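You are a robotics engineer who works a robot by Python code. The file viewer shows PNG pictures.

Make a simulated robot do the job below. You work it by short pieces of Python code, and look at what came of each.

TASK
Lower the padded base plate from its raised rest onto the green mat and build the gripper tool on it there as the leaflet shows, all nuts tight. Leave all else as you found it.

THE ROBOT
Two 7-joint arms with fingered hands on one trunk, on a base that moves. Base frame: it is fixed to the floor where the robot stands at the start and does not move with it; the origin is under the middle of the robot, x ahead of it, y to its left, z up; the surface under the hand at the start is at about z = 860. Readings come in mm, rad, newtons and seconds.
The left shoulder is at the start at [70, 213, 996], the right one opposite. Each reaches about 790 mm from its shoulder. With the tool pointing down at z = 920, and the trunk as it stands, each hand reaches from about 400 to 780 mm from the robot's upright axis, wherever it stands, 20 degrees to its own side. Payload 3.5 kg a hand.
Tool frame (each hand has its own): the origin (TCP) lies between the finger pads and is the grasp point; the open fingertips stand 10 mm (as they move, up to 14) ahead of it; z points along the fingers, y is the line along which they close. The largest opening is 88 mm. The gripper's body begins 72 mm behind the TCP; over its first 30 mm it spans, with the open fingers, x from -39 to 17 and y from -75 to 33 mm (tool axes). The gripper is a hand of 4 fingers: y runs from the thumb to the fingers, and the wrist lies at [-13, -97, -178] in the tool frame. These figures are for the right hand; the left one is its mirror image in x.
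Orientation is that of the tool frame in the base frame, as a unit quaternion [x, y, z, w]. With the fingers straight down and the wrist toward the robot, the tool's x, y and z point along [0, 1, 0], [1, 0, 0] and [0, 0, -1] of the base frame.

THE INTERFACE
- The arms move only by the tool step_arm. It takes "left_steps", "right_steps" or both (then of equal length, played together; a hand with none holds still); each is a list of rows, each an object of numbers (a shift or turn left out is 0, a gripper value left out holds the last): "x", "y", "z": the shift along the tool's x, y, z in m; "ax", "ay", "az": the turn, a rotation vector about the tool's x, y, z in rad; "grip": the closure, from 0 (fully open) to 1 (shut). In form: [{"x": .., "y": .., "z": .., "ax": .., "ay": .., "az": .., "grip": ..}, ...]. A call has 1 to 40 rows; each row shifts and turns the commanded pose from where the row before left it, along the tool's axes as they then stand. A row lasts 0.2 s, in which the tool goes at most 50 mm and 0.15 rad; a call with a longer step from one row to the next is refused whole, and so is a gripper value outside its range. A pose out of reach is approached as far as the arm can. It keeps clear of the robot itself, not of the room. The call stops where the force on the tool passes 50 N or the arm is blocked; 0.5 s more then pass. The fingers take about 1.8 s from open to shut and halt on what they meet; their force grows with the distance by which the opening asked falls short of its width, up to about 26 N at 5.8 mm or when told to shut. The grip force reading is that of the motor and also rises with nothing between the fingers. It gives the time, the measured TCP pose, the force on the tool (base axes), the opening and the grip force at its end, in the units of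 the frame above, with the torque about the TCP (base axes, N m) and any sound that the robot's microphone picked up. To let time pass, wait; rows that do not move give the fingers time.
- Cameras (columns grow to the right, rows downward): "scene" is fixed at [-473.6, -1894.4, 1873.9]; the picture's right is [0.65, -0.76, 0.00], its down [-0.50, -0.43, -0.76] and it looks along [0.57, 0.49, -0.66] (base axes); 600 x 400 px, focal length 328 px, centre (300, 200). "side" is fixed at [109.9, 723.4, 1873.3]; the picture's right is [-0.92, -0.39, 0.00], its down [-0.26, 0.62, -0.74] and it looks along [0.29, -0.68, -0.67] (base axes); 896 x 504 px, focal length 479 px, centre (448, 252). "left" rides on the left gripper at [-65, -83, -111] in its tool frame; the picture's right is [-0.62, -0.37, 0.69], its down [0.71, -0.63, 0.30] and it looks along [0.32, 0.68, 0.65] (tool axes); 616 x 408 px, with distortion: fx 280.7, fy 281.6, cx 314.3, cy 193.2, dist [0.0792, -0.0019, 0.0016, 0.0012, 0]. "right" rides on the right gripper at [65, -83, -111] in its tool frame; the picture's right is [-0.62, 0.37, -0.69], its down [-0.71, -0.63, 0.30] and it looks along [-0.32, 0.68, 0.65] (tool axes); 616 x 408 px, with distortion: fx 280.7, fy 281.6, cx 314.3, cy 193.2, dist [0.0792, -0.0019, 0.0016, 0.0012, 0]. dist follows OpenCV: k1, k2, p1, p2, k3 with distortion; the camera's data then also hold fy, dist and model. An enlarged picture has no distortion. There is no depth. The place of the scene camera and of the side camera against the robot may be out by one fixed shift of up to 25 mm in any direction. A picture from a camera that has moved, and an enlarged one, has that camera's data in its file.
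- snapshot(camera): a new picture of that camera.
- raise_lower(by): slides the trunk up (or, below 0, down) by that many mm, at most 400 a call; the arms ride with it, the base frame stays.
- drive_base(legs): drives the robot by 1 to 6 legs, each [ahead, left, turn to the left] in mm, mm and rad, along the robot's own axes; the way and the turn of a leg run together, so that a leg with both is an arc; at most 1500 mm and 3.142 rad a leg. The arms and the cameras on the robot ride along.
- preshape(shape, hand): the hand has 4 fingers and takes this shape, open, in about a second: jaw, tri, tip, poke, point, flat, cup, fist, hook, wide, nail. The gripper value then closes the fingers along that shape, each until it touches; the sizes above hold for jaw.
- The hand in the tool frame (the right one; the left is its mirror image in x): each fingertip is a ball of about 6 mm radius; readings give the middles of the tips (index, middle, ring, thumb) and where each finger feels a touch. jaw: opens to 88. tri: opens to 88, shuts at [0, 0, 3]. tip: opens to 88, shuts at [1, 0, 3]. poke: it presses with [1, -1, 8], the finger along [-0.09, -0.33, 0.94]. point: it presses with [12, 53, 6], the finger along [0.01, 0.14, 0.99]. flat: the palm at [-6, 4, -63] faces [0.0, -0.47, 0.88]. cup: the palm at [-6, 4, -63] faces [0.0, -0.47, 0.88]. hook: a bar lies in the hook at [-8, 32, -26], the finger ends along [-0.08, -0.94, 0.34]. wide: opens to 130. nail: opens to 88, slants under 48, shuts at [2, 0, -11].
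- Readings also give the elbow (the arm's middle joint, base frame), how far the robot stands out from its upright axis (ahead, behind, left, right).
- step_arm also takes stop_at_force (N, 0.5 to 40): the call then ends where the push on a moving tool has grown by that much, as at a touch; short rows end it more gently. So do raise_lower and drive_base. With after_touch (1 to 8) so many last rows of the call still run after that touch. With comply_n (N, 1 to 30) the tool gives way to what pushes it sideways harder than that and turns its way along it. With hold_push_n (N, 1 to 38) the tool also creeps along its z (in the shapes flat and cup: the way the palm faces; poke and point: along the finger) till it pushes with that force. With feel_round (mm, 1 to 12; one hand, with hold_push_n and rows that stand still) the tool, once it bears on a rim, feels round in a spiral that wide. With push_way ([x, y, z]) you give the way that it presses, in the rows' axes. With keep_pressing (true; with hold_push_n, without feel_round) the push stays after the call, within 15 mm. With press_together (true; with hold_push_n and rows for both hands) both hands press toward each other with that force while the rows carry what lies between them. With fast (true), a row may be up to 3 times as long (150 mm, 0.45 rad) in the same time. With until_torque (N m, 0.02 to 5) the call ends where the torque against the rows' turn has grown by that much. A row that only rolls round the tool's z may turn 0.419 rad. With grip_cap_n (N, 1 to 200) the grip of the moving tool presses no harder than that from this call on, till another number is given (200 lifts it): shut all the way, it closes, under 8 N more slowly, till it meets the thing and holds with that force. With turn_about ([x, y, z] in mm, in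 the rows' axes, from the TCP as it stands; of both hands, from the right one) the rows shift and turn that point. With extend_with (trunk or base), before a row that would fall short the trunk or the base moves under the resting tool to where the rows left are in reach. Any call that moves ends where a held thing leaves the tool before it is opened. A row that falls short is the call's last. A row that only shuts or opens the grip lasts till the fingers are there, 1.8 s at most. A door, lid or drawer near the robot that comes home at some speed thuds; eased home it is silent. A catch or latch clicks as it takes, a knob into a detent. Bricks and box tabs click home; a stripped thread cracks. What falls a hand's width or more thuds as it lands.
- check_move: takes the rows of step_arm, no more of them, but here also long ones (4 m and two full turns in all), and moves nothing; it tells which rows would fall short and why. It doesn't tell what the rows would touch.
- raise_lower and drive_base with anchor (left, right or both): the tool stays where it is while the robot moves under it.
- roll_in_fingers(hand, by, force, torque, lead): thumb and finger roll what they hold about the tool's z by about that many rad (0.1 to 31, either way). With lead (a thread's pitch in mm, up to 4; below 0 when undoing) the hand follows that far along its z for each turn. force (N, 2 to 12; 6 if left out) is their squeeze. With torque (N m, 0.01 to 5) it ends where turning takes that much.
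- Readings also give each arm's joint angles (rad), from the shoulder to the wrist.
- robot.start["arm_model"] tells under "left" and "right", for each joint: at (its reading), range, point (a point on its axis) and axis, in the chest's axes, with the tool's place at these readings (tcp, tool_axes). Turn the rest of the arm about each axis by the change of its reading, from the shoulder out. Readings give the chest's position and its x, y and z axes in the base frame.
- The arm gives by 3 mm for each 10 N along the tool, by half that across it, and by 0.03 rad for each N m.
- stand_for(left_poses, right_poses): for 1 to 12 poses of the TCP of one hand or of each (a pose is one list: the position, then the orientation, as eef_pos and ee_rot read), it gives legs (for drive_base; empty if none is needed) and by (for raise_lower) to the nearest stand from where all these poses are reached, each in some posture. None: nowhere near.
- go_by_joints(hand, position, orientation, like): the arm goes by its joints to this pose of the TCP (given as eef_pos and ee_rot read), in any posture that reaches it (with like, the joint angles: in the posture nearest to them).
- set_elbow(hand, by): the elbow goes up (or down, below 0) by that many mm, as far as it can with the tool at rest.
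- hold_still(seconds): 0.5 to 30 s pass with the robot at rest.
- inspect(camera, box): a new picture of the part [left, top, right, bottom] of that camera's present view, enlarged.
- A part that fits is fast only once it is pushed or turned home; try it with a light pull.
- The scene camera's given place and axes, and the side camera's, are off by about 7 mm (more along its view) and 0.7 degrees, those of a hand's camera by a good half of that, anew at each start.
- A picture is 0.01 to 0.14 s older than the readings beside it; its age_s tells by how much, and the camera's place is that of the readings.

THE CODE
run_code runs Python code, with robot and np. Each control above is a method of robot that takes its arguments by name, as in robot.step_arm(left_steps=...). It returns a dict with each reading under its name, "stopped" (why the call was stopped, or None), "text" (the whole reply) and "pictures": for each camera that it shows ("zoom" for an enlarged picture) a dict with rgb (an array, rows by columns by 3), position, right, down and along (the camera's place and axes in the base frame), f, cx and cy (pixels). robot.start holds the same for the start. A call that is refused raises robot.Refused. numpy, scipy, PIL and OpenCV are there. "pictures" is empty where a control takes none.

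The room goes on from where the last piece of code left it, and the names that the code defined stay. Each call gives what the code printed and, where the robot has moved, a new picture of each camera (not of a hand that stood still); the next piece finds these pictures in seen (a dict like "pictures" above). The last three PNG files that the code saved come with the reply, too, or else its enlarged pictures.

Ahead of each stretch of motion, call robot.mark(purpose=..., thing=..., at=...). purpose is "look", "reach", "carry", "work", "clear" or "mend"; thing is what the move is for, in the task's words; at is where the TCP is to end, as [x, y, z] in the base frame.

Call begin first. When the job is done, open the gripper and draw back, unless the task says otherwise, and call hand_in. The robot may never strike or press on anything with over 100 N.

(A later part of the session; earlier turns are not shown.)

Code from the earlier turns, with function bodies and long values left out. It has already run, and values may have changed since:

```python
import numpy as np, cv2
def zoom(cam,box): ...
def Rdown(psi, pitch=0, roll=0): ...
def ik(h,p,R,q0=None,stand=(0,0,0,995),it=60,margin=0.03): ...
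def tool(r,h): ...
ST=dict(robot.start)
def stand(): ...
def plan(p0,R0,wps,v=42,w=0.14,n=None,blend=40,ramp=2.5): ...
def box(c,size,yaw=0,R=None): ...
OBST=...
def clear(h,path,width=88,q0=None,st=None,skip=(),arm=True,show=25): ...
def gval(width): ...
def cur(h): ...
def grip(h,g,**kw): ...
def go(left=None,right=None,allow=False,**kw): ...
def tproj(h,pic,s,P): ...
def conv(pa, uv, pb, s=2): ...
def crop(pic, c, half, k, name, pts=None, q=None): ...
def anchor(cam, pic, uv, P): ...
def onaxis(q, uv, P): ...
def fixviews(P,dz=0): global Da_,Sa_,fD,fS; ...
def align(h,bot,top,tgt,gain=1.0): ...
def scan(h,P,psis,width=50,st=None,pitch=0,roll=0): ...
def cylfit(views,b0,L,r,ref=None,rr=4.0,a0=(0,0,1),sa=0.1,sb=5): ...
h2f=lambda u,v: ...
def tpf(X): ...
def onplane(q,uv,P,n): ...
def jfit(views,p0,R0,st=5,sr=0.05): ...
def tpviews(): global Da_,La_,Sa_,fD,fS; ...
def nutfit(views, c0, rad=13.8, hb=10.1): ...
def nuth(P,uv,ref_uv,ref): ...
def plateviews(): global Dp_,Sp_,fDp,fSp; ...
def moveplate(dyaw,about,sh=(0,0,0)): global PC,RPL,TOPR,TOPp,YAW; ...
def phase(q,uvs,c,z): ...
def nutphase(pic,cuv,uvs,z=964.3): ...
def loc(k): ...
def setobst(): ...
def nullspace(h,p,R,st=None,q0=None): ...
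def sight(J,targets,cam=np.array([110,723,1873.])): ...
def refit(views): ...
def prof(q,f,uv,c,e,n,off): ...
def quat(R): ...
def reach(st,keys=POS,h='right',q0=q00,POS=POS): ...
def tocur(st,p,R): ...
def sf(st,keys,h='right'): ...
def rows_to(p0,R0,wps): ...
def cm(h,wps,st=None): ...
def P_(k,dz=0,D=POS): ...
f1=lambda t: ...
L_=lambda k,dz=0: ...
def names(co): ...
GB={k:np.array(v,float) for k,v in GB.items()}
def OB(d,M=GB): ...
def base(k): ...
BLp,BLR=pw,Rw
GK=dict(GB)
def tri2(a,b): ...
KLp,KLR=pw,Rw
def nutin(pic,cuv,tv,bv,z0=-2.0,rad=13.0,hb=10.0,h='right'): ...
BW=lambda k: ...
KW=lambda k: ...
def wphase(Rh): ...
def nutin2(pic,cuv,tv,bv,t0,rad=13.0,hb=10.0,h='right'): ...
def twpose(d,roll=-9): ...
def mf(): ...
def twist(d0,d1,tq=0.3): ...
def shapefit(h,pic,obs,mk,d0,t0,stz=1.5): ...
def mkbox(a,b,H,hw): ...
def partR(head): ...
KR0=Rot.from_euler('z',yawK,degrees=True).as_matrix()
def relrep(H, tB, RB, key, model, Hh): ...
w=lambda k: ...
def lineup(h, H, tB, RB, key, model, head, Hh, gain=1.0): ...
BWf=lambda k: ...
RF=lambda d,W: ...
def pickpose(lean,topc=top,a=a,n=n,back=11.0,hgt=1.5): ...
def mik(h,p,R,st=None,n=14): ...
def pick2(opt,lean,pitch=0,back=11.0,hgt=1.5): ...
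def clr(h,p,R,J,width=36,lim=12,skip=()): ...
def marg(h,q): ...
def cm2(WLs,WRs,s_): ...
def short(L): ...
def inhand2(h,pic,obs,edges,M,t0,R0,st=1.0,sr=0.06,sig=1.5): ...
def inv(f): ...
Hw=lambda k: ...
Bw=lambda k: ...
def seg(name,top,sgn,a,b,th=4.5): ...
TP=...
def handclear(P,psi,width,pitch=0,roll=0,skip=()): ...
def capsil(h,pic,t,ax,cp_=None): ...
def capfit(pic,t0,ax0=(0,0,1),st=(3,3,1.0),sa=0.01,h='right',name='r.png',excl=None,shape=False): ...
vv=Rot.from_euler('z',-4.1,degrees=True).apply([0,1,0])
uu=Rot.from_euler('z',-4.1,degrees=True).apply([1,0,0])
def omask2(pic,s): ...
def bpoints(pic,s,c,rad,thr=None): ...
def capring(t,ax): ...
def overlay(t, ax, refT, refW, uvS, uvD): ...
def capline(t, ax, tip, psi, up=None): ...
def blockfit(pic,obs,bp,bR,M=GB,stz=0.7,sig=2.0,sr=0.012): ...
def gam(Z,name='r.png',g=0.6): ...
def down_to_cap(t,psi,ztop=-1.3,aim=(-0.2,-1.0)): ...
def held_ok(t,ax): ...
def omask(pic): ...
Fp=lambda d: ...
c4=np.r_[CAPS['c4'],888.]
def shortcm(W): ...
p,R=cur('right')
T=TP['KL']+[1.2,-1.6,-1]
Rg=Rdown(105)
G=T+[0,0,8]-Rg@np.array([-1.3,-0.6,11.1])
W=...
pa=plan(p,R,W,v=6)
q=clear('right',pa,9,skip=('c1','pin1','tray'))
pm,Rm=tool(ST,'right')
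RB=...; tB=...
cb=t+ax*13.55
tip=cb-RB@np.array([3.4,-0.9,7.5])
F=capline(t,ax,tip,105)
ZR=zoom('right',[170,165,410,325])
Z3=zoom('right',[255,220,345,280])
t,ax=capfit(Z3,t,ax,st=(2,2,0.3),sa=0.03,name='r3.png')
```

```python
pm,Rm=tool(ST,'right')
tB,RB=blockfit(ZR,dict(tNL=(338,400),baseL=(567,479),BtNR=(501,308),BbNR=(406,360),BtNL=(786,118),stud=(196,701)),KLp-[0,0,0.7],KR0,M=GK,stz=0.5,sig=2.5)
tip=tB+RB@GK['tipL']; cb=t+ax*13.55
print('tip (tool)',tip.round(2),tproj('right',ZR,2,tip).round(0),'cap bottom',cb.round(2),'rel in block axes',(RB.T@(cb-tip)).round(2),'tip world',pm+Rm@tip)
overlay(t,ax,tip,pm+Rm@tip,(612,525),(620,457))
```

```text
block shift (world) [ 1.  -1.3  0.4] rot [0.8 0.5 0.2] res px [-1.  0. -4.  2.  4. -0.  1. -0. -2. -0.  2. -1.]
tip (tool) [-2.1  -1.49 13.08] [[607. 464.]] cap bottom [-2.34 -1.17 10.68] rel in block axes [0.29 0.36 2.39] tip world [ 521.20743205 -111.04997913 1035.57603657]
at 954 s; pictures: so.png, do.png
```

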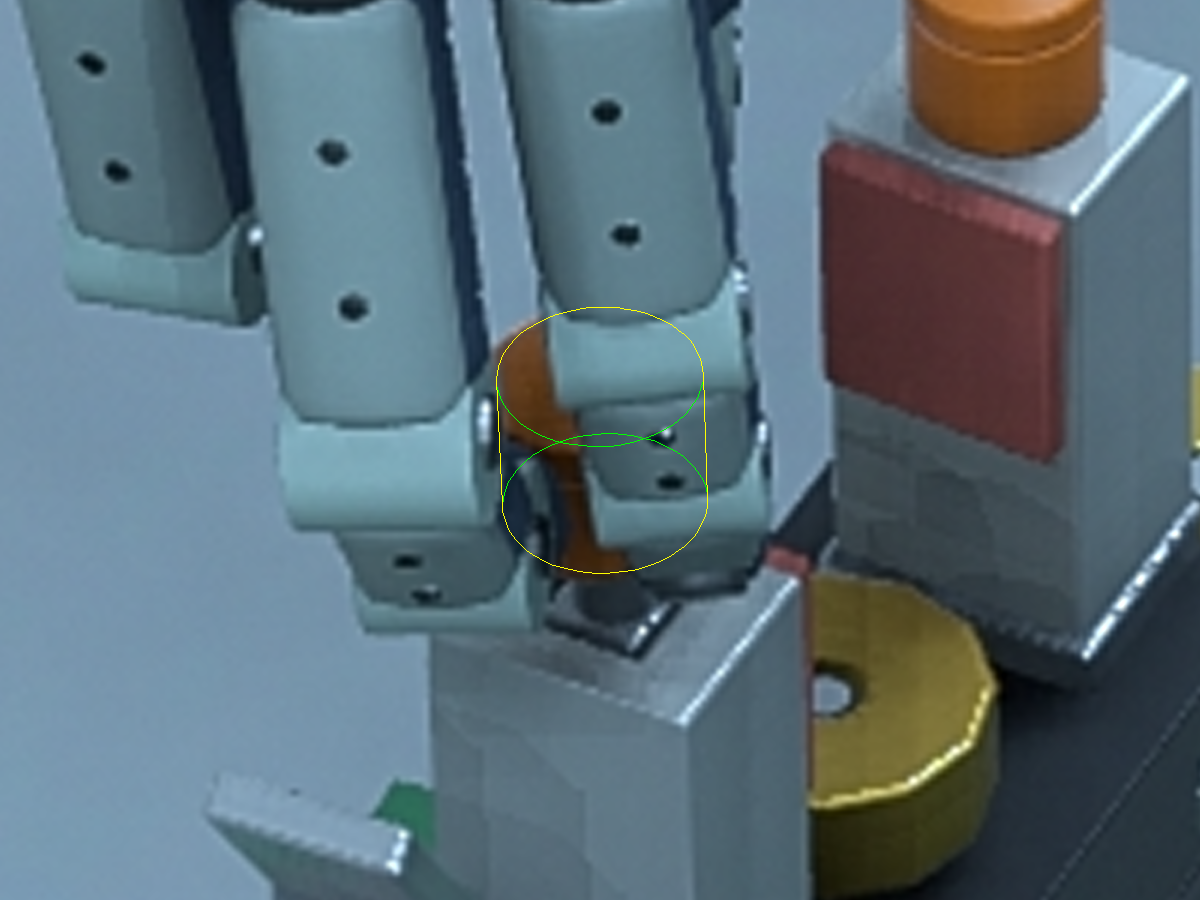

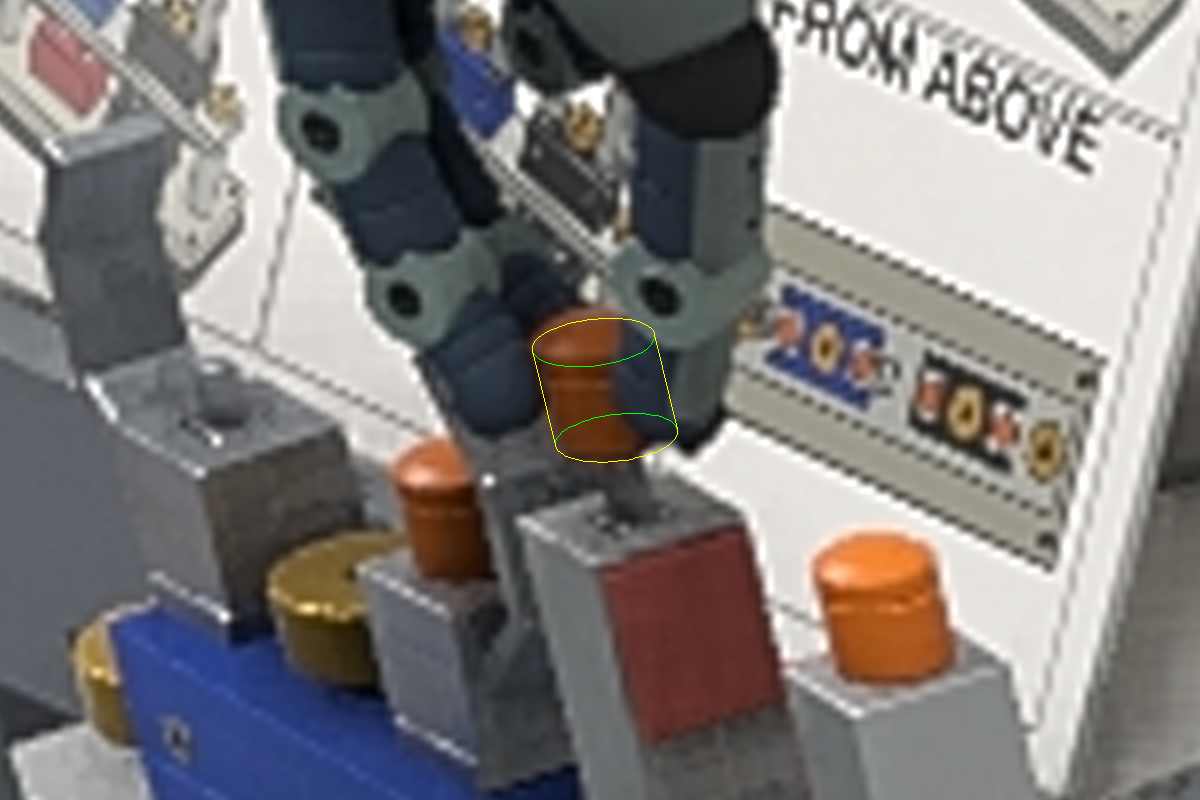

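```python
p,R=cur('right'); z0=ST['right_eef_pos'][2]
pc=p-uu*0.3-vv*0.55
robot.mark(purpose='work',thing='push the third orange cap onto the post',at=[float(x) for x in pc-[0,0,9]])
r=go(right=[(pc-[0,0,0.5],R),(pc-[0,0,8.5],R)],v=1.3,blend=0.5,stop_at_force=3.2,allow=True)
print('went down',z0-ST['right_eef_pos'][2],ST['right_fingertips'])
ZR=zoom('right',[170,165,410,325]); gam(ZR,g=0.7)
fixviews(TP['KL']+[0,0,8])
```

```text
t=956.0 stopped=None
  right p=[ 518.8 -111.1 1042. ] psi=104.9 zdir=[-0.078 -0.004 -0.997] F=[-0.8, -0.8, 0.3] M=[0.06, 0.01, -0.02] w=6.8 gf=3.0
  > right_touch: [[3.2, 4.3, 3.3], [-5.9, 6.6, 2.6], -, [-1.4, -7.5, 2.2]]
  > right joints allow a turn about the tool's z of: [0.698, -1.222]
went down 6.7999999999999545 [[7.5, 6.9, 3.0], [-7.0, 10.0, 2.7], [-20.9, -4.3, -51.9], [0.2, -11.5, 1.9]]
at 956 s; pictures: scene, right, side, r.png, s.png, d.png
```

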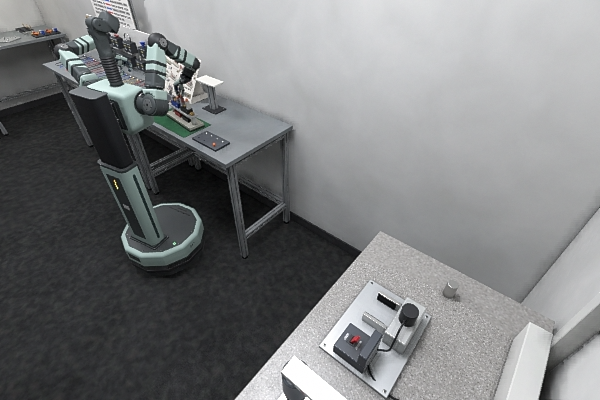

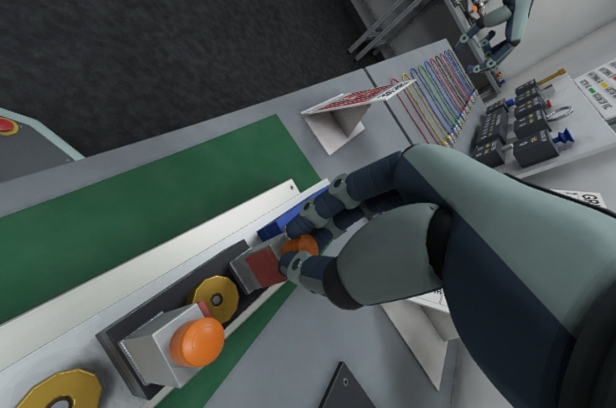

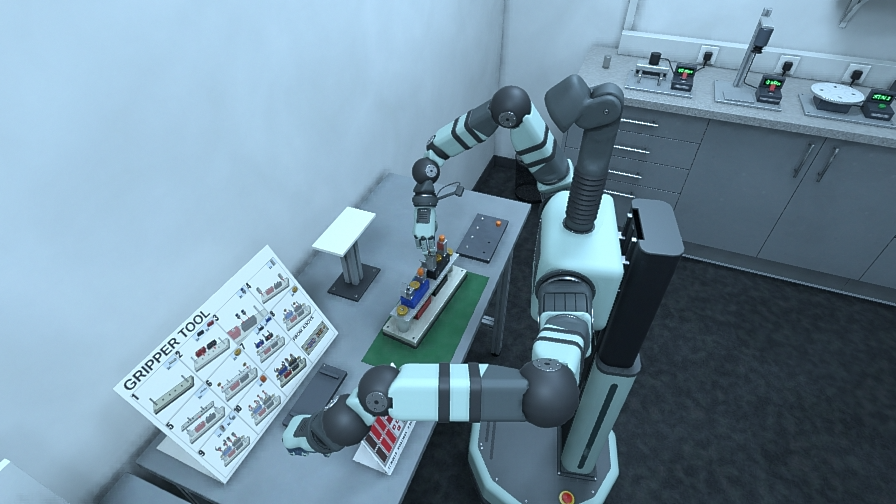

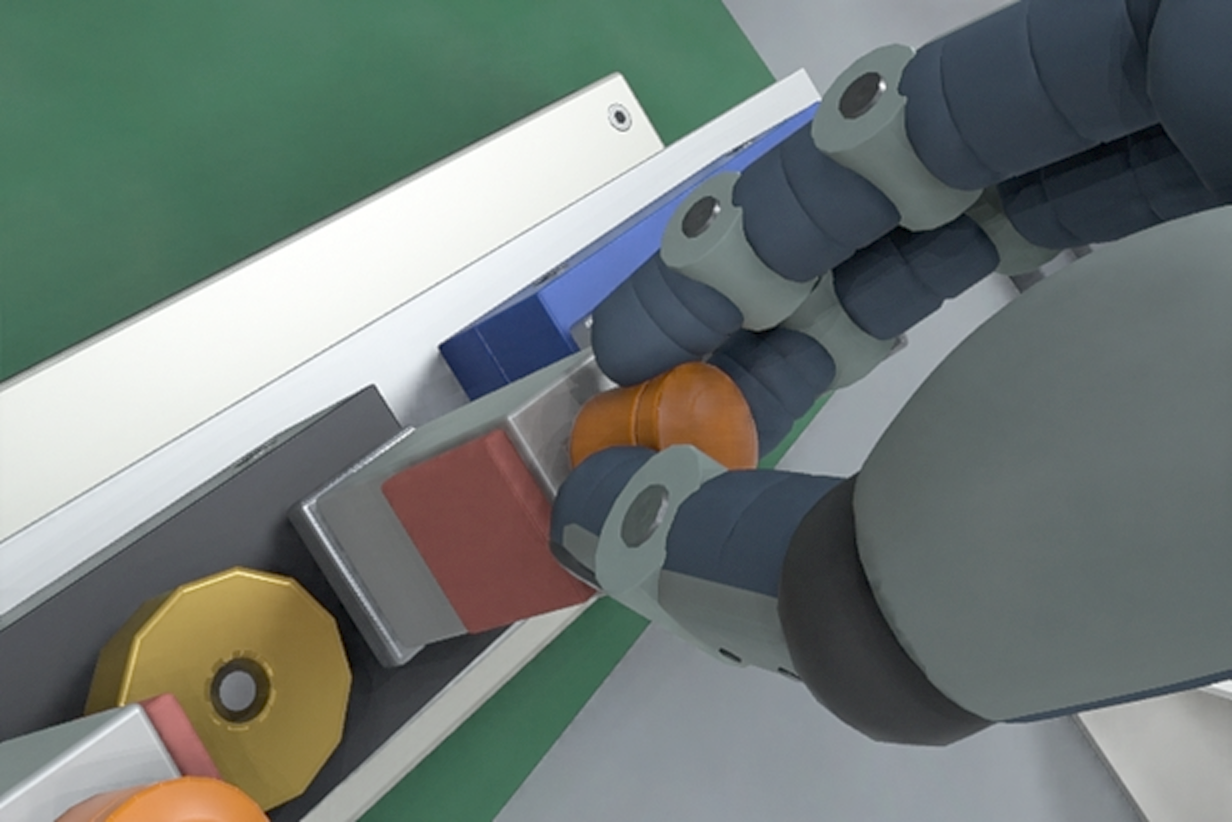

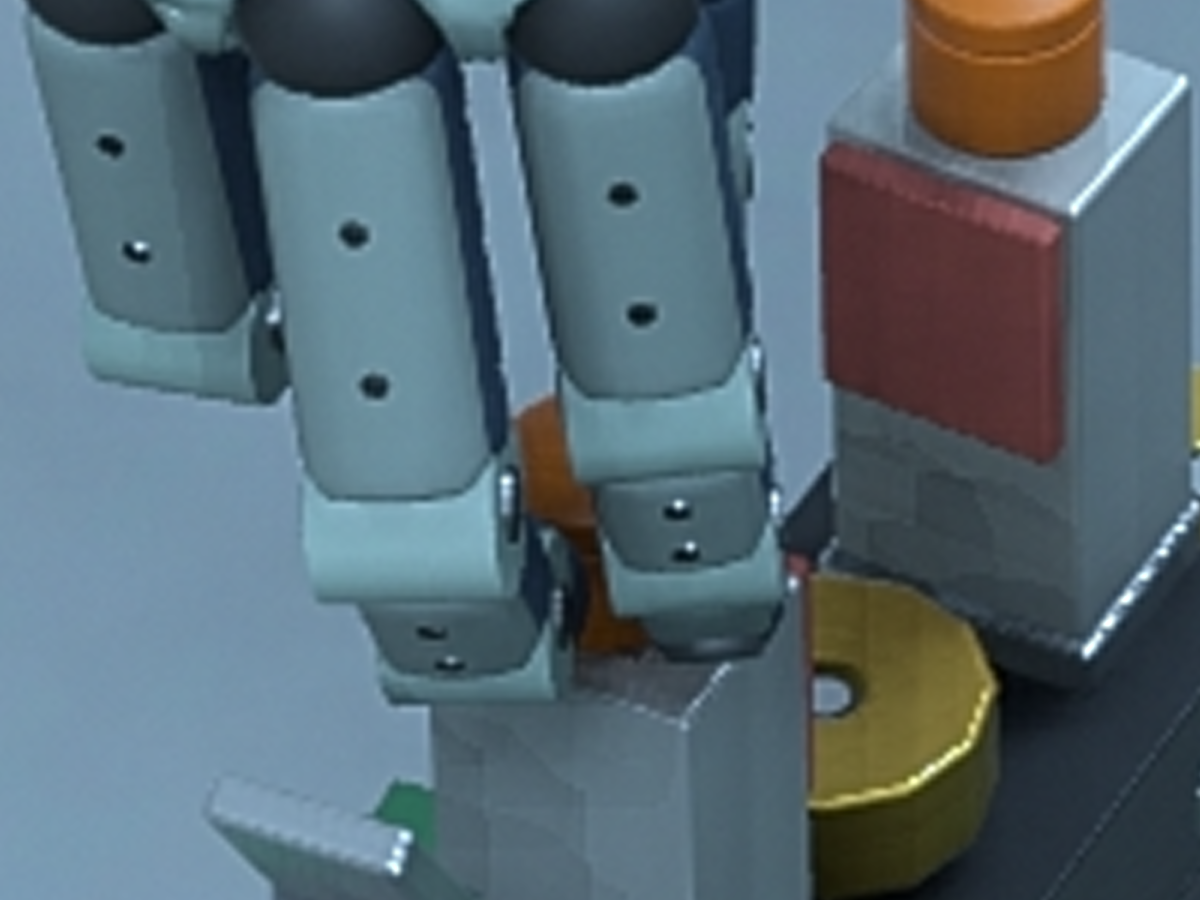

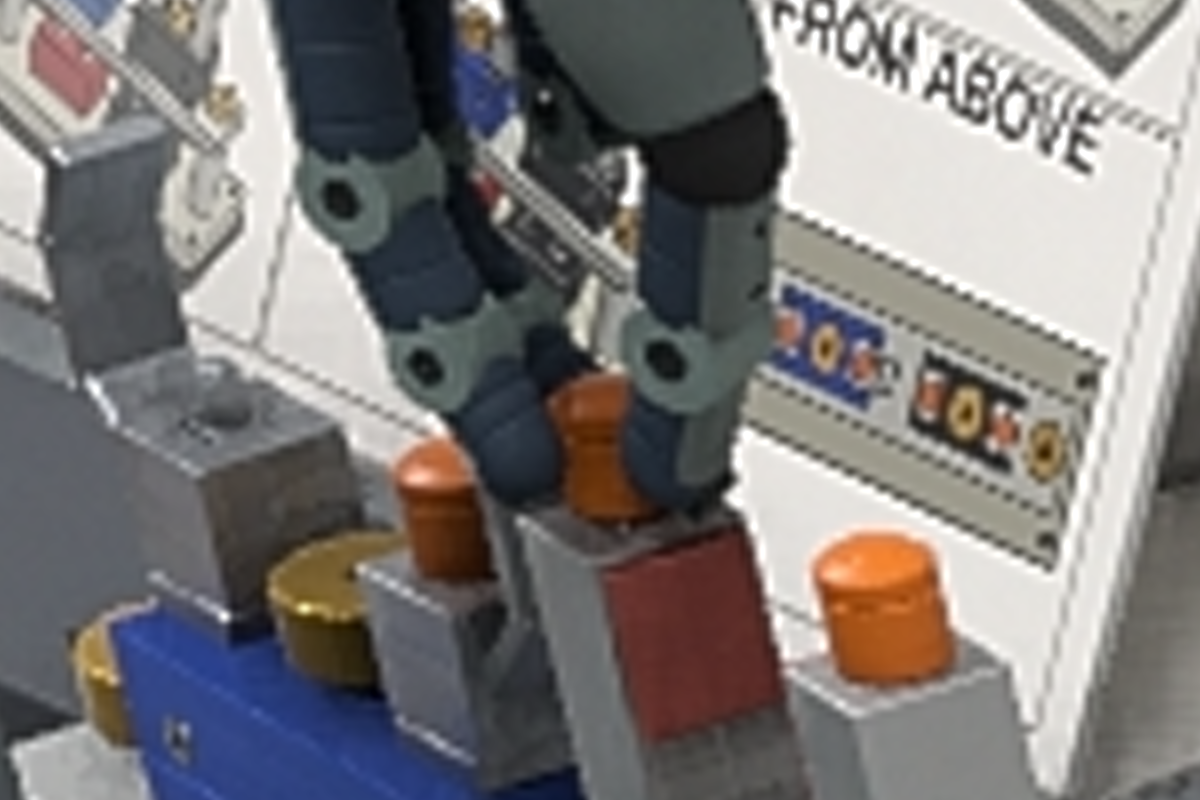

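```python
pm,Rm=tool(ST,'right'); p,R=cur('right')
tB,RB=blockfit(ZR,dict(tNL=(372,384),BtNR=(538,292),BbNR=(437,347),stud=(237,690)),KLp-[0,0,0.7],KR0,M=GK,stz=0.3,sig=2.5)
tip=tB+RB@GK['tipL']; print(tip)
cw=p+Rm@tip+[0,0,6.0]
Fp=lambda d:(cw+[0,0,d]-R@np.array([-0.3,-0.5,10.0]),R)
print(Fp(4)[0]-p)
robot.mark(purpose='work',thing='press the third orange cap home',at=[float(x) for x in Fp(-1)[0]])
grip('right',gval(22))
go(right=[(p+[0,0,9],R,4),Fp(4)],v=8)
ZW=zoom('right',[200,190,350,290]); gam(ZW,g=0.7)
pm,Rm=tool(ST,'right'); U,H=capsil('right',ZW,Rm.T@(cw-cur('right')[0]),Rm.T@[0,0,-1]); m,_=omask(ZW); msk=np.zeros_like(m); cv2.fillConvexPoly(msk,np.round(U[H.vertices]).astype(np.int32),1)
frac=(m&msk).sum()/msk.sum(); print('cap where expected',frac.round(2))
if frac>0.7:
    grip('right',1.0,grip_cap_n=8); z0=ST['right_eef_pos'][2]
    r=go(right=[Fp(-9)],v=1.8,stop_at_force=11,allow=True)
    print('went down',z0-ST['right_eef_pos'][2],ST['right_fingertips'])
fixviews(TP['KL']+[0,0,8])
```

```text
block shift (world) [ 0.7 -0.8  0. ] rot [ 0.4  0.1 -0.1] res px [-1.  2.  0. -0.  1. -1. -0. -1.]
[-2.23225581 -0.41240848  6.33648031]
[ 2.04887383  0.62086419 13.50735546]
t=957.4 stopped=None
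  right p=[ 518.8 -111.  1041.9] psi=104.9 zdir=[-0.078 -0.004 -0.997] F=[-0.7, 0.6, 0.1] M=[-0.02, 0.02, 0.01] w=21.0 gf=0.1
  > left_mean force: [-0.03, -0.3, 0.0]
  > right_mean force: [-0.22, -0.13, -0.03]
  > right joints allow a turn about the tool's z of: [0.698, -1.222]
  tips [[6.3, 16.6, 3.0], [-7.2, 16.8, 3.7], [-21.2, -6.2, -46.9], [-1.1, -17.3, 3.3]]
t=958.5 stopped=None
  right p=[ 519.5 -112.2 1055.7] psi=104.9 zdir=[-0.078 -0.004 -0.997] F=[-0.5, -0.7, 0.2] M=[0.04, 0.01, -0.03] w=21.8 gf=0.1
  > right joints allow a turn about the tool's z of: [0.698, -1.047]
cap where expected 0.81
t=960.0 stopped=None
  right p=[ 519.6 -112.2 1055.6] psi=104.9 zdir=[-0.078 -0.004 -0.997] F=[-0.5, -0.6, -0.5] M=[0.01, 0.01, 0.0] w=0.0 gf=8.0
  > left_mean force: [0.0, 0.06, -0.11]
  > right_mean force: [0.11, -0.01, 0.19]
  > right joints allow a turn about the tool's z of: [0.698, -1.047]
  tips [[7.3, 5.0, 3.1], [-7.5, 2.2, 3.3], [-21.0, -6.3, -48.0], [0.6, -2.2, 2.5]]
t=961.8 stopped=stopped in row 6 (right hand): the force on the tool changed by as much as was asked; the commanded pose now lies on the row's line, as far along as the tool got
  right p=[ 521.2 -111.1 1053.9] psi=105.0 zdir=[-0.07  -0.005 -0.998] F=[2.1, 0.9, 1.4] M=[0.01, 0.05, 0.02] w=0.0 gf=8.6
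  > right joints allow a turn about the tool's z of: [0.698, -1.047]
  > heard: snap
  > stopped in row 6 (right hand): the force on the tool changed by as much as was asked; the commanded pose now lies on the row's line, as far along as the tool got
  est reset [ 1.8 -0.1 11.7]
went down 1.699999999999818 [[8.6, 4.2, 2.8], [-7.5, 2.2, 3.3], [-21.3, -3.4, -54.8], [1.4, -1.9, 2.1]]
at 962 s; pictures: scene, right, side, r.png, s.png, d.png
```

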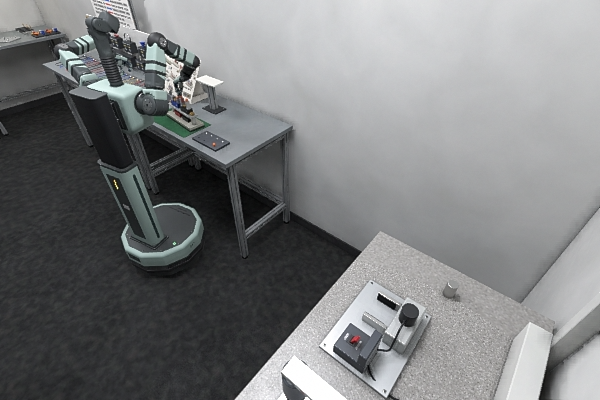

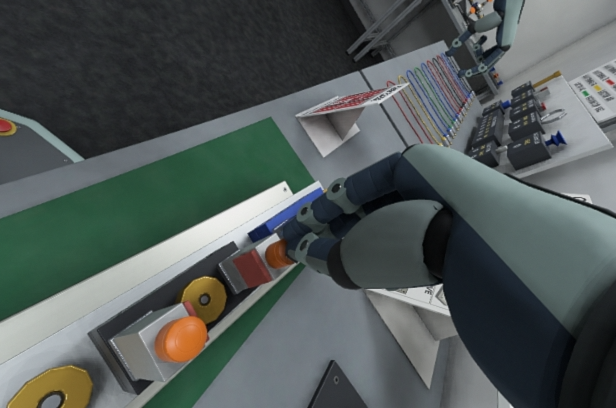

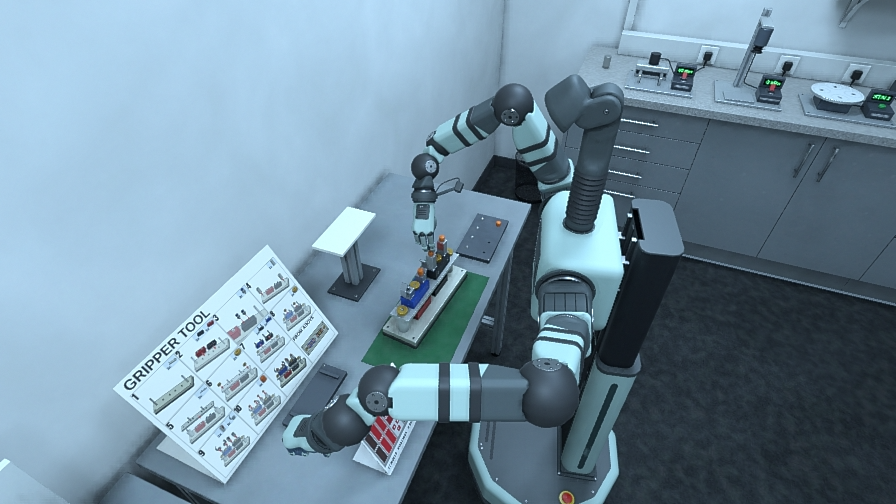

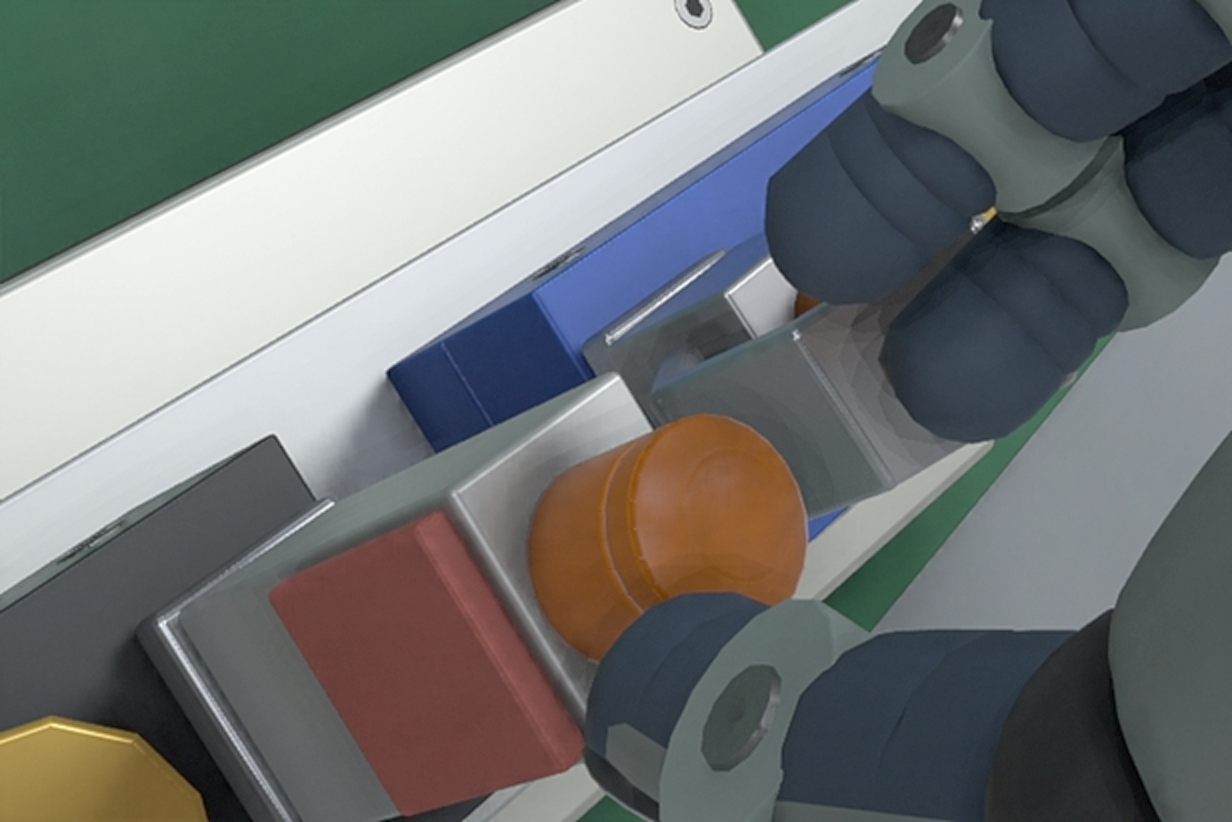

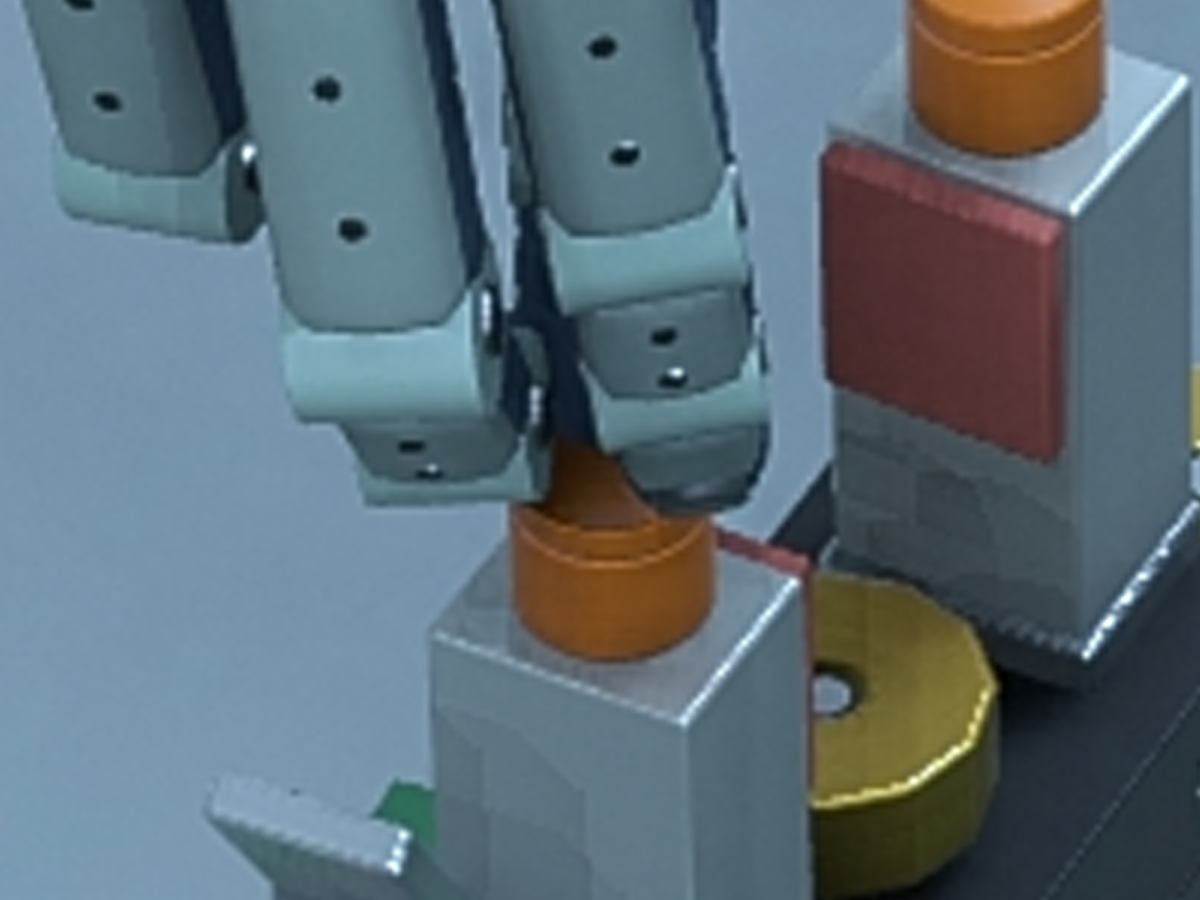

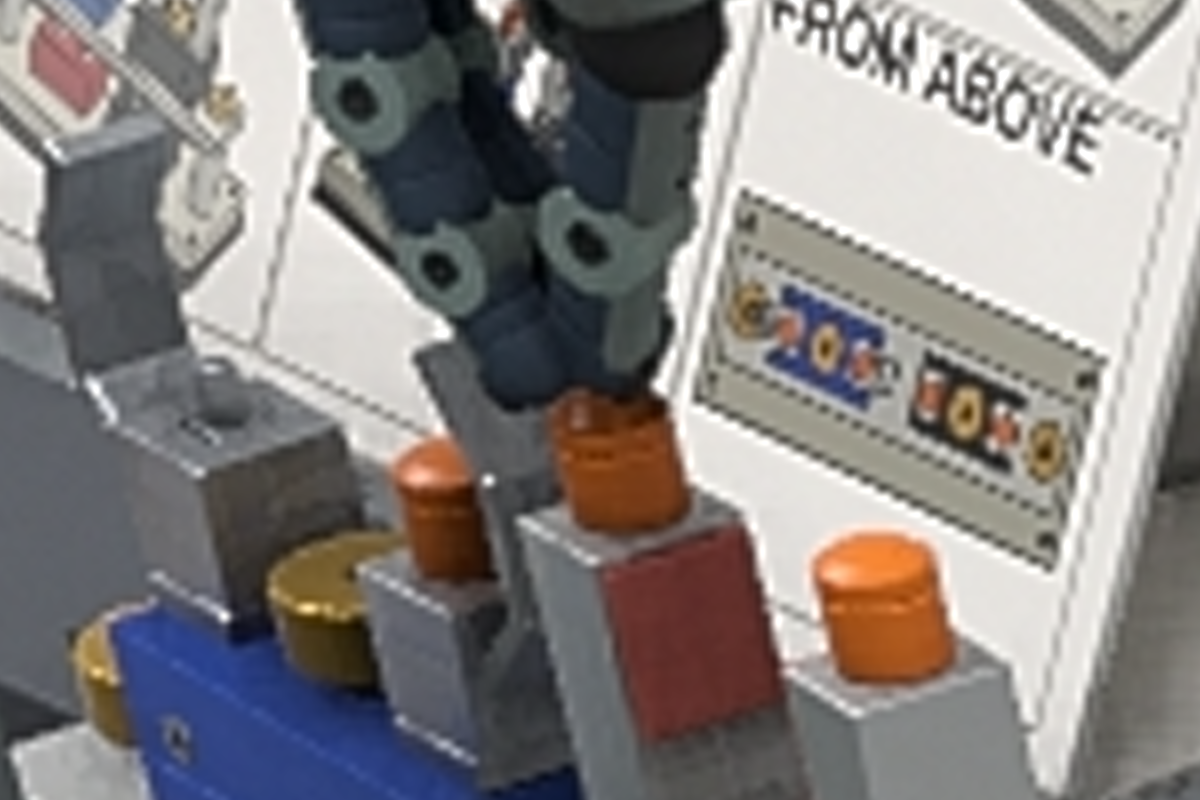

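```python
OBST.pop('c1'); OBST['capKL']=box(TP['KL']+[0,0,-1],[15,15,14])
p,R=cur('right')
for a in (70,80,90):
    W=[(p+[0,0,22],R,15),(np.array([515,-260,1074.]),Rdown(100)),(c4+[10,15,105],Rdown(a+4)),(c4+[0,0,32],Rdown(a))]
    B=[(c4,Rdown(a)),(c4+[0,0,45],Rdown(a)),(np.array([560,-280,1060.]),Rdown(a-5)),(np.array([595,-120,1092.]),Rdown(40)),(np.array([565,-25,1090.]),Rdown(0)),(TP['BL']+[0,-4,68],Rdown(-12)),(TP['BL']+[0,-4,42],Rdown(-12)),(TP['BL'],Rdown(-12,-2,4.5))]
    pa=plan(p,R,W+B,v=60,w=0.2,blend=10); print(a,len(pa),shortcm([(x[0],x[1]) for x in pa][:40]))
```

```text
70 24 ['every row is in reach']
80 24 ['every row is in reach']
90 25 ["right hand would fall short: row 18, 19, 20, 21, 22, 23, 24, 25 (row 18: the arm would meet the robot's body; short by 17.0 mm and 0.087 rad; another posture of the arm reaches the last pose; with extend_with the robot looks for a place from which the rows are in reach)"]
at 962 s; pictures: scene, side
```

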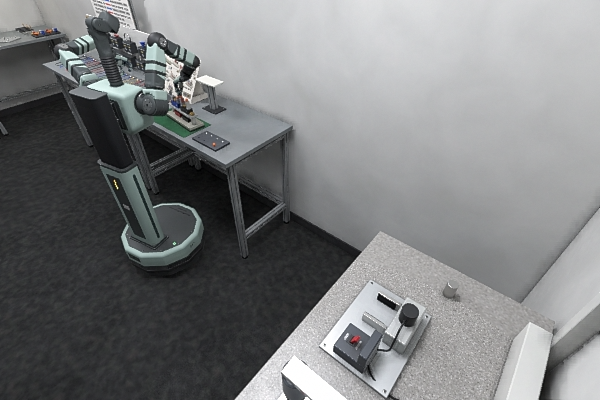

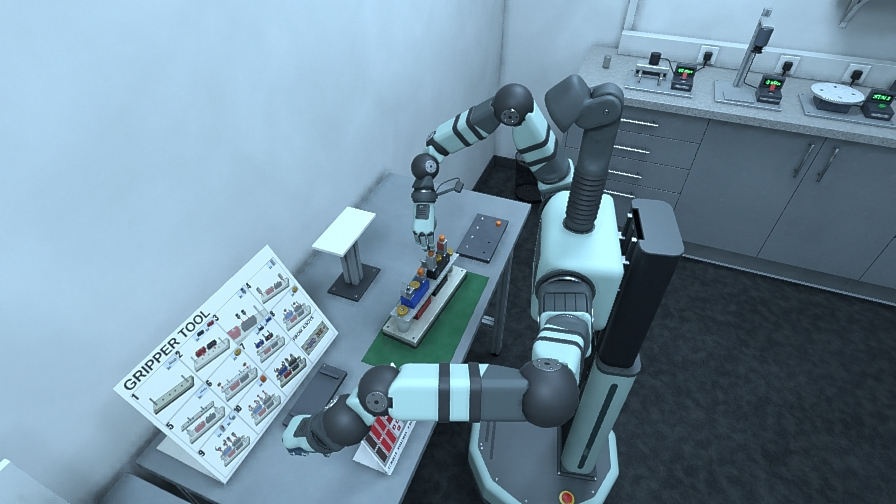

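```python
end=[(TP['BL']+[0,-4,68],Rdown(-12)),(TP['BL']+[0,-4,42],Rdown(-12)),(TP['BL'],Rdown(-12,-2,4.5))]
V=dict(
 e=[(np.array([590,-400,1000.]),Rdown(45)),(np.array([620,-230,1075.]),Rdown(10)),(np.array([585,-70,1088.]),Rdown(-6))],
 f=[(np.array([570,-440,980.]),Rdown(35)),(np.array([615,-280,1060.]),Rdown(0)),(np.array([580,-90,1085.]),Rdown(-10))],
 g=[(np.array([580,-360,1020.]),Rdown(55)),(np.array([610,-200,1080.]),Rdown(20)),(np.array([575,-60,1086.]),Rdown(-5))],
 h=[(np.array([560,-280,1060.]),Rdown(70)),(np.array([595,-120,1092.]),Rdown(40)),(np.array([565,-25,1090.]),Rdown(0))])
for a in (65,72,80):
  for nm,Bm in V.items():
    W=[(p+[0,0,22],R,15),(np.array([515,-260,1074.]),Rdown(100)),(c4+[10,15,105],Rdown(a+4)),(c4+[0,0,32],Rdown(a))]
    B=[(c4,Rdown(a)),(c4+[0,0,45],Rdown(a))]+Bm+end
    pa=plan(p,R,W+B,v=42,w=0.14,blend=10); s=shortcm([(x[0],x[1]) for x in pa][:40])
    q=np.array(ST['right_joint angles']); em=0; Q=[]
    for x in plan(p,R,W+B,v=15,w=0.05,blend=10):
        q,e,J=ik('right',x[0],x[1],q,stand()); em=max(em,e); Q.append(q)
    print(a,nm,len(pa),s[0][:90],'myik',round(em,1),'maxdq',np.abs(np.diff(Q,axis=0)).max().round(2),q.round(2))
```

```text
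65 e 31 every row is in reach myik 35.5 maxdq 0.6 [ 2.67 -0.36  0.96  1.85  0.86 -0.38  0.97]
65 f 32 every row is in reach myik 38.6 maxdq 0.66 [ 2.67 -0.36  0.96  1.85  0.86 -0.38  0.97]
65 g 31 every row is in reach myik 39.6 maxdq 0.71 [ 2.67 -0.36  0.96  1.85  0.86 -0.38  0.97]
65 h 33 every row is in reach myik 36.1 maxdq 0.62 [ 2.67 -0.36  0.96  1.85  0.86 -0.38  0.97]
72 e 31 every row is in reach myik 35.5 maxdq 0.6 [ 2.67 -0.36  0.96  1.85  0.86 -0.38  0.97]
72 f 33 every row is in reach myik 38.4 maxdq 0.66 [ 2.67 -0.36  0.96  1.85  0.86 -0.38  0.97]
72 g 31 every row is in reach myik 39.6 maxdq 0.71 [ 2.67 -0.36  0.96  1.85  0.86 -0.38  0.97]
72 h 33 every row is in reach myik 36.1 maxdq 0.62 [ 2.67 -0.36  0.96  1.85  0.86 -0.38  0.97]
80 e 31 every row is in reach myik 35.5 maxdq 0.59 [ 2.67 -0.36  0.96  1.85  0.86 -0.38  0.97]
80 f 34 every row is in reach myik 38.5 maxdq 0.66 [ 2.67 -0.36  0.96  1.85  0.86 -0.38  0.97]
80 g 31 every row is in reach myik 39.6 maxdq 0.71 [ 2.67 -0.36  0.96  1.85  0.86 -0.38  0.97]
80 h 33 every row is in reach myik 36.1 maxdq 0.62 [ 2.67 -0.36  0.96  1.85  0.86 -0.38  0.97]
at 962 s; pictures: scene, side
```

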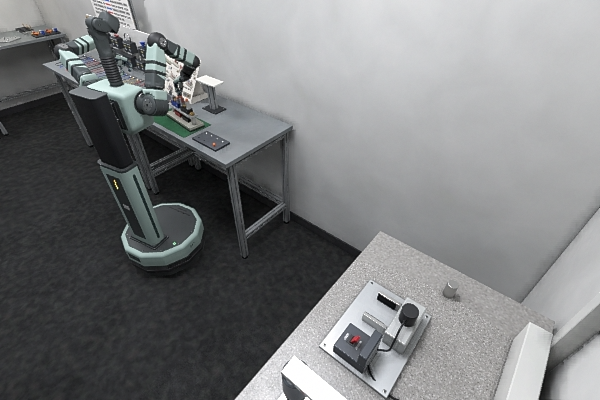

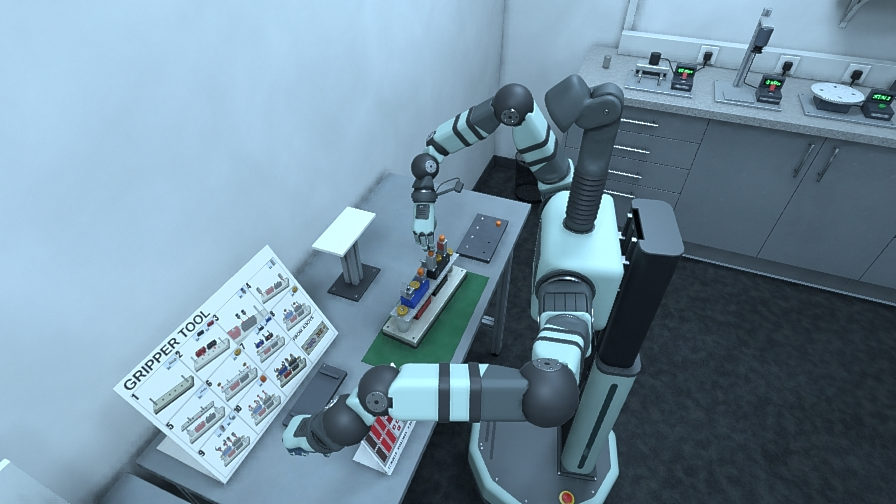

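```python
p,R=cur('right')
W=[(p+[0,0,24],R,15),(np.array([515,-260,1076.]),Rdown(100)),(c4+[10,15,105],Rdown(76)),(c4+[0,0,32],Rdown(72))]
pa=plan(p,R,W,v=6); q=clear('right',pa[2:],27); print(q.round(2))
robot.mark(purpose='reach',thing='last orange cap',at=[float(x) for x in c4])
r=go(right=W,v=38,gr=lambda u: None if u<0.8 else gval(27))
ZR=zoom('right',[150,190,370,400])
pm,Rm=tool(ST,'right'); t0=Rm.T@(c4-pm); print(t0,ST['right_joint angles'])
t,ax=capfit(ZR,t0,Rm.T@[0,0,-1],st=(3,3,.5))
```

```text
right ikerr 0.1 {'capKL': (18, 'tip', 0)}
[ 2.7   0.55 -1.25  2.25 -0.86 -0.59 -1.99]
t=965.3 stopped=None
  right p=[ 446.6 -476.3  919.8] psi=72.2 zdir=[-0.006 -0.001 -1.   ] F=[-0.1, 0.1, -0.8] M=[-0.02, 0.01, 0.01] w=26.9 gf=0.1
  > right joints allow a turn about the tool's z of: [0.698, -1.571]
[-2.79680747 -0.53604085 31.78648342] [2.548, 0.51, -1.272, 2.246, -1.044, -0.555, -1.963]
cap top [-2.18 -0.7  31.47] axis [-0.01  -0.001  1.   ] rms 0.56 sd [0.19 0.23 0.37] [0.5 0.5]
at 965 s; pictures: scene, right, side, r.png
```

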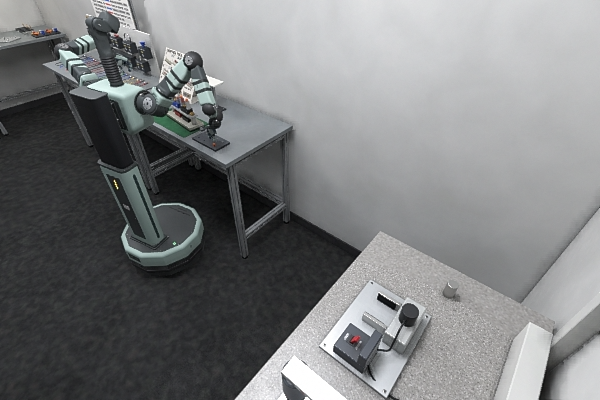

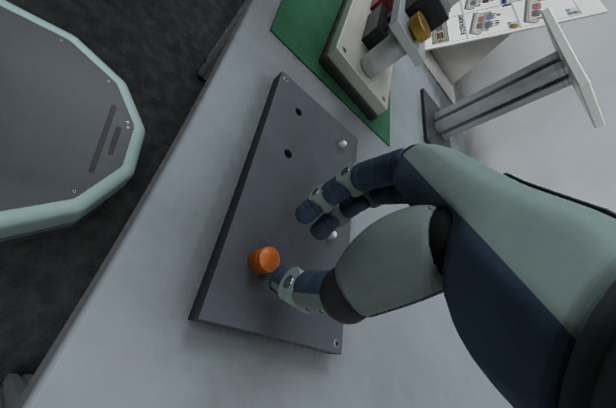

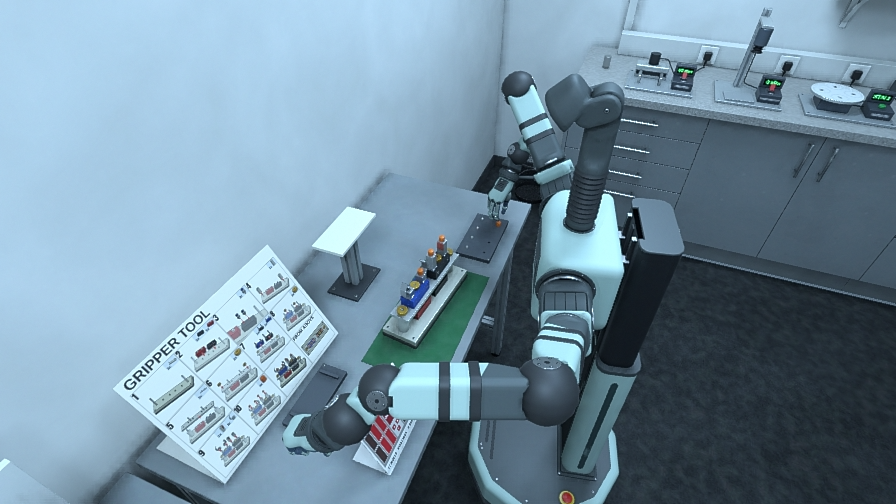

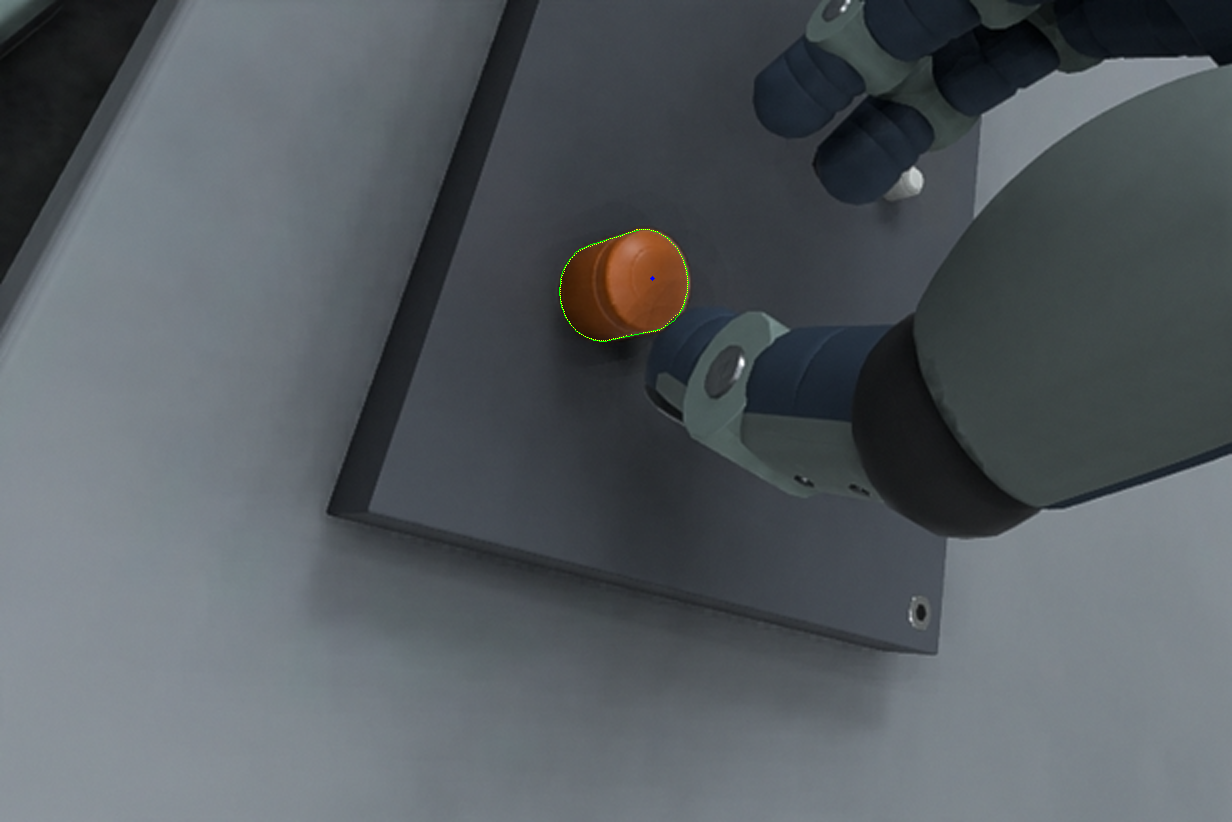

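```python
aim=np.array([-0.4,-1.3]); te=t.copy(); te[:2]=aim+0.55*(t[:2]-aim)
r=down_to_cap(te,72,ztop=-1.6,aim=aim)
ZR=zoom('right',[220,185,380,292]); pm,Rm=tool(ST,'right')
t,ax=capfit(ZR,(0,-1,-1.8),Rm.T@[0,0,-1],st=(3,3,1.0),name='r0.png')
p,R=cur('right')
for nm,Bm in V.items():
    pa=plan(p,R,[(p+[0,0,45],R,15)]+Bm+end,v=30,w=0.11); print(nm,len(pa),shortcm([(x[0],x[1]) for x in pa][:40])[0][:150])
if abs(t[0])<2.0 and abs(t[1]+1.3)<2.2 and -3.3<t[2]<-0.7:
    grip('right',1.0,grip_cap_n=4.5)
    ZR=zoom('right',[220,185,380,292])
    t,ax=capfit(ZR,(0,-1.5,t[2]),Rm.T@[0,0,-1],st=(3,3,0.4),sa=0.05); print(held_ok(t,ax))
```

```text
t=967.4 stopped=None
  right p=[ 448.5 -478.6  885.5] psi=72.2 zdir=[-0.008 -0.001 -1.   ] F=[-0.1, 1.3, -0.2] M=[-0.02, 0.0, 0.03] w=26.9 gf=0.0
  > right joints allow a turn about the tool's z of: [0.698, -1.571]
cap top [-0.25  0.92 -2.54] axis [-0.007  0.     1.   ] rms 1.2 sd [0.14 0.18 0.21] [0.4 0.5] 
e 26 right hand would fall short: row 14, 15, 16, 17, 18, 19, 20, 21, 22, 23 (row 14: the arm would meet the robot's body; short by 13.0 mm and 0.035 rad; 
f 28 right hand would fall short: row 15, 16, 17, 18, 19, 20, 21, 22, 23, 24, 25 (row 15: the arm would meet the robot's body; short by 27.0 mm and 0.052 r
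g 25 right hand would fall short: row 14, 15, 16, 17, 18, 19, 20, 21, 22 (row 14: the arm would meet the robot's body; short by 14.0 mm and 0.052 rad; anot
h 28 right hand would fall short: row 16, 17, 18, 19, 20, 21, 22, 23, 24, 25 (row 16: the arm would meet the robot's body; short by 23.0 mm and 0.087 rad;
at 967 s; pictures: scene, right, side, r0.png
```

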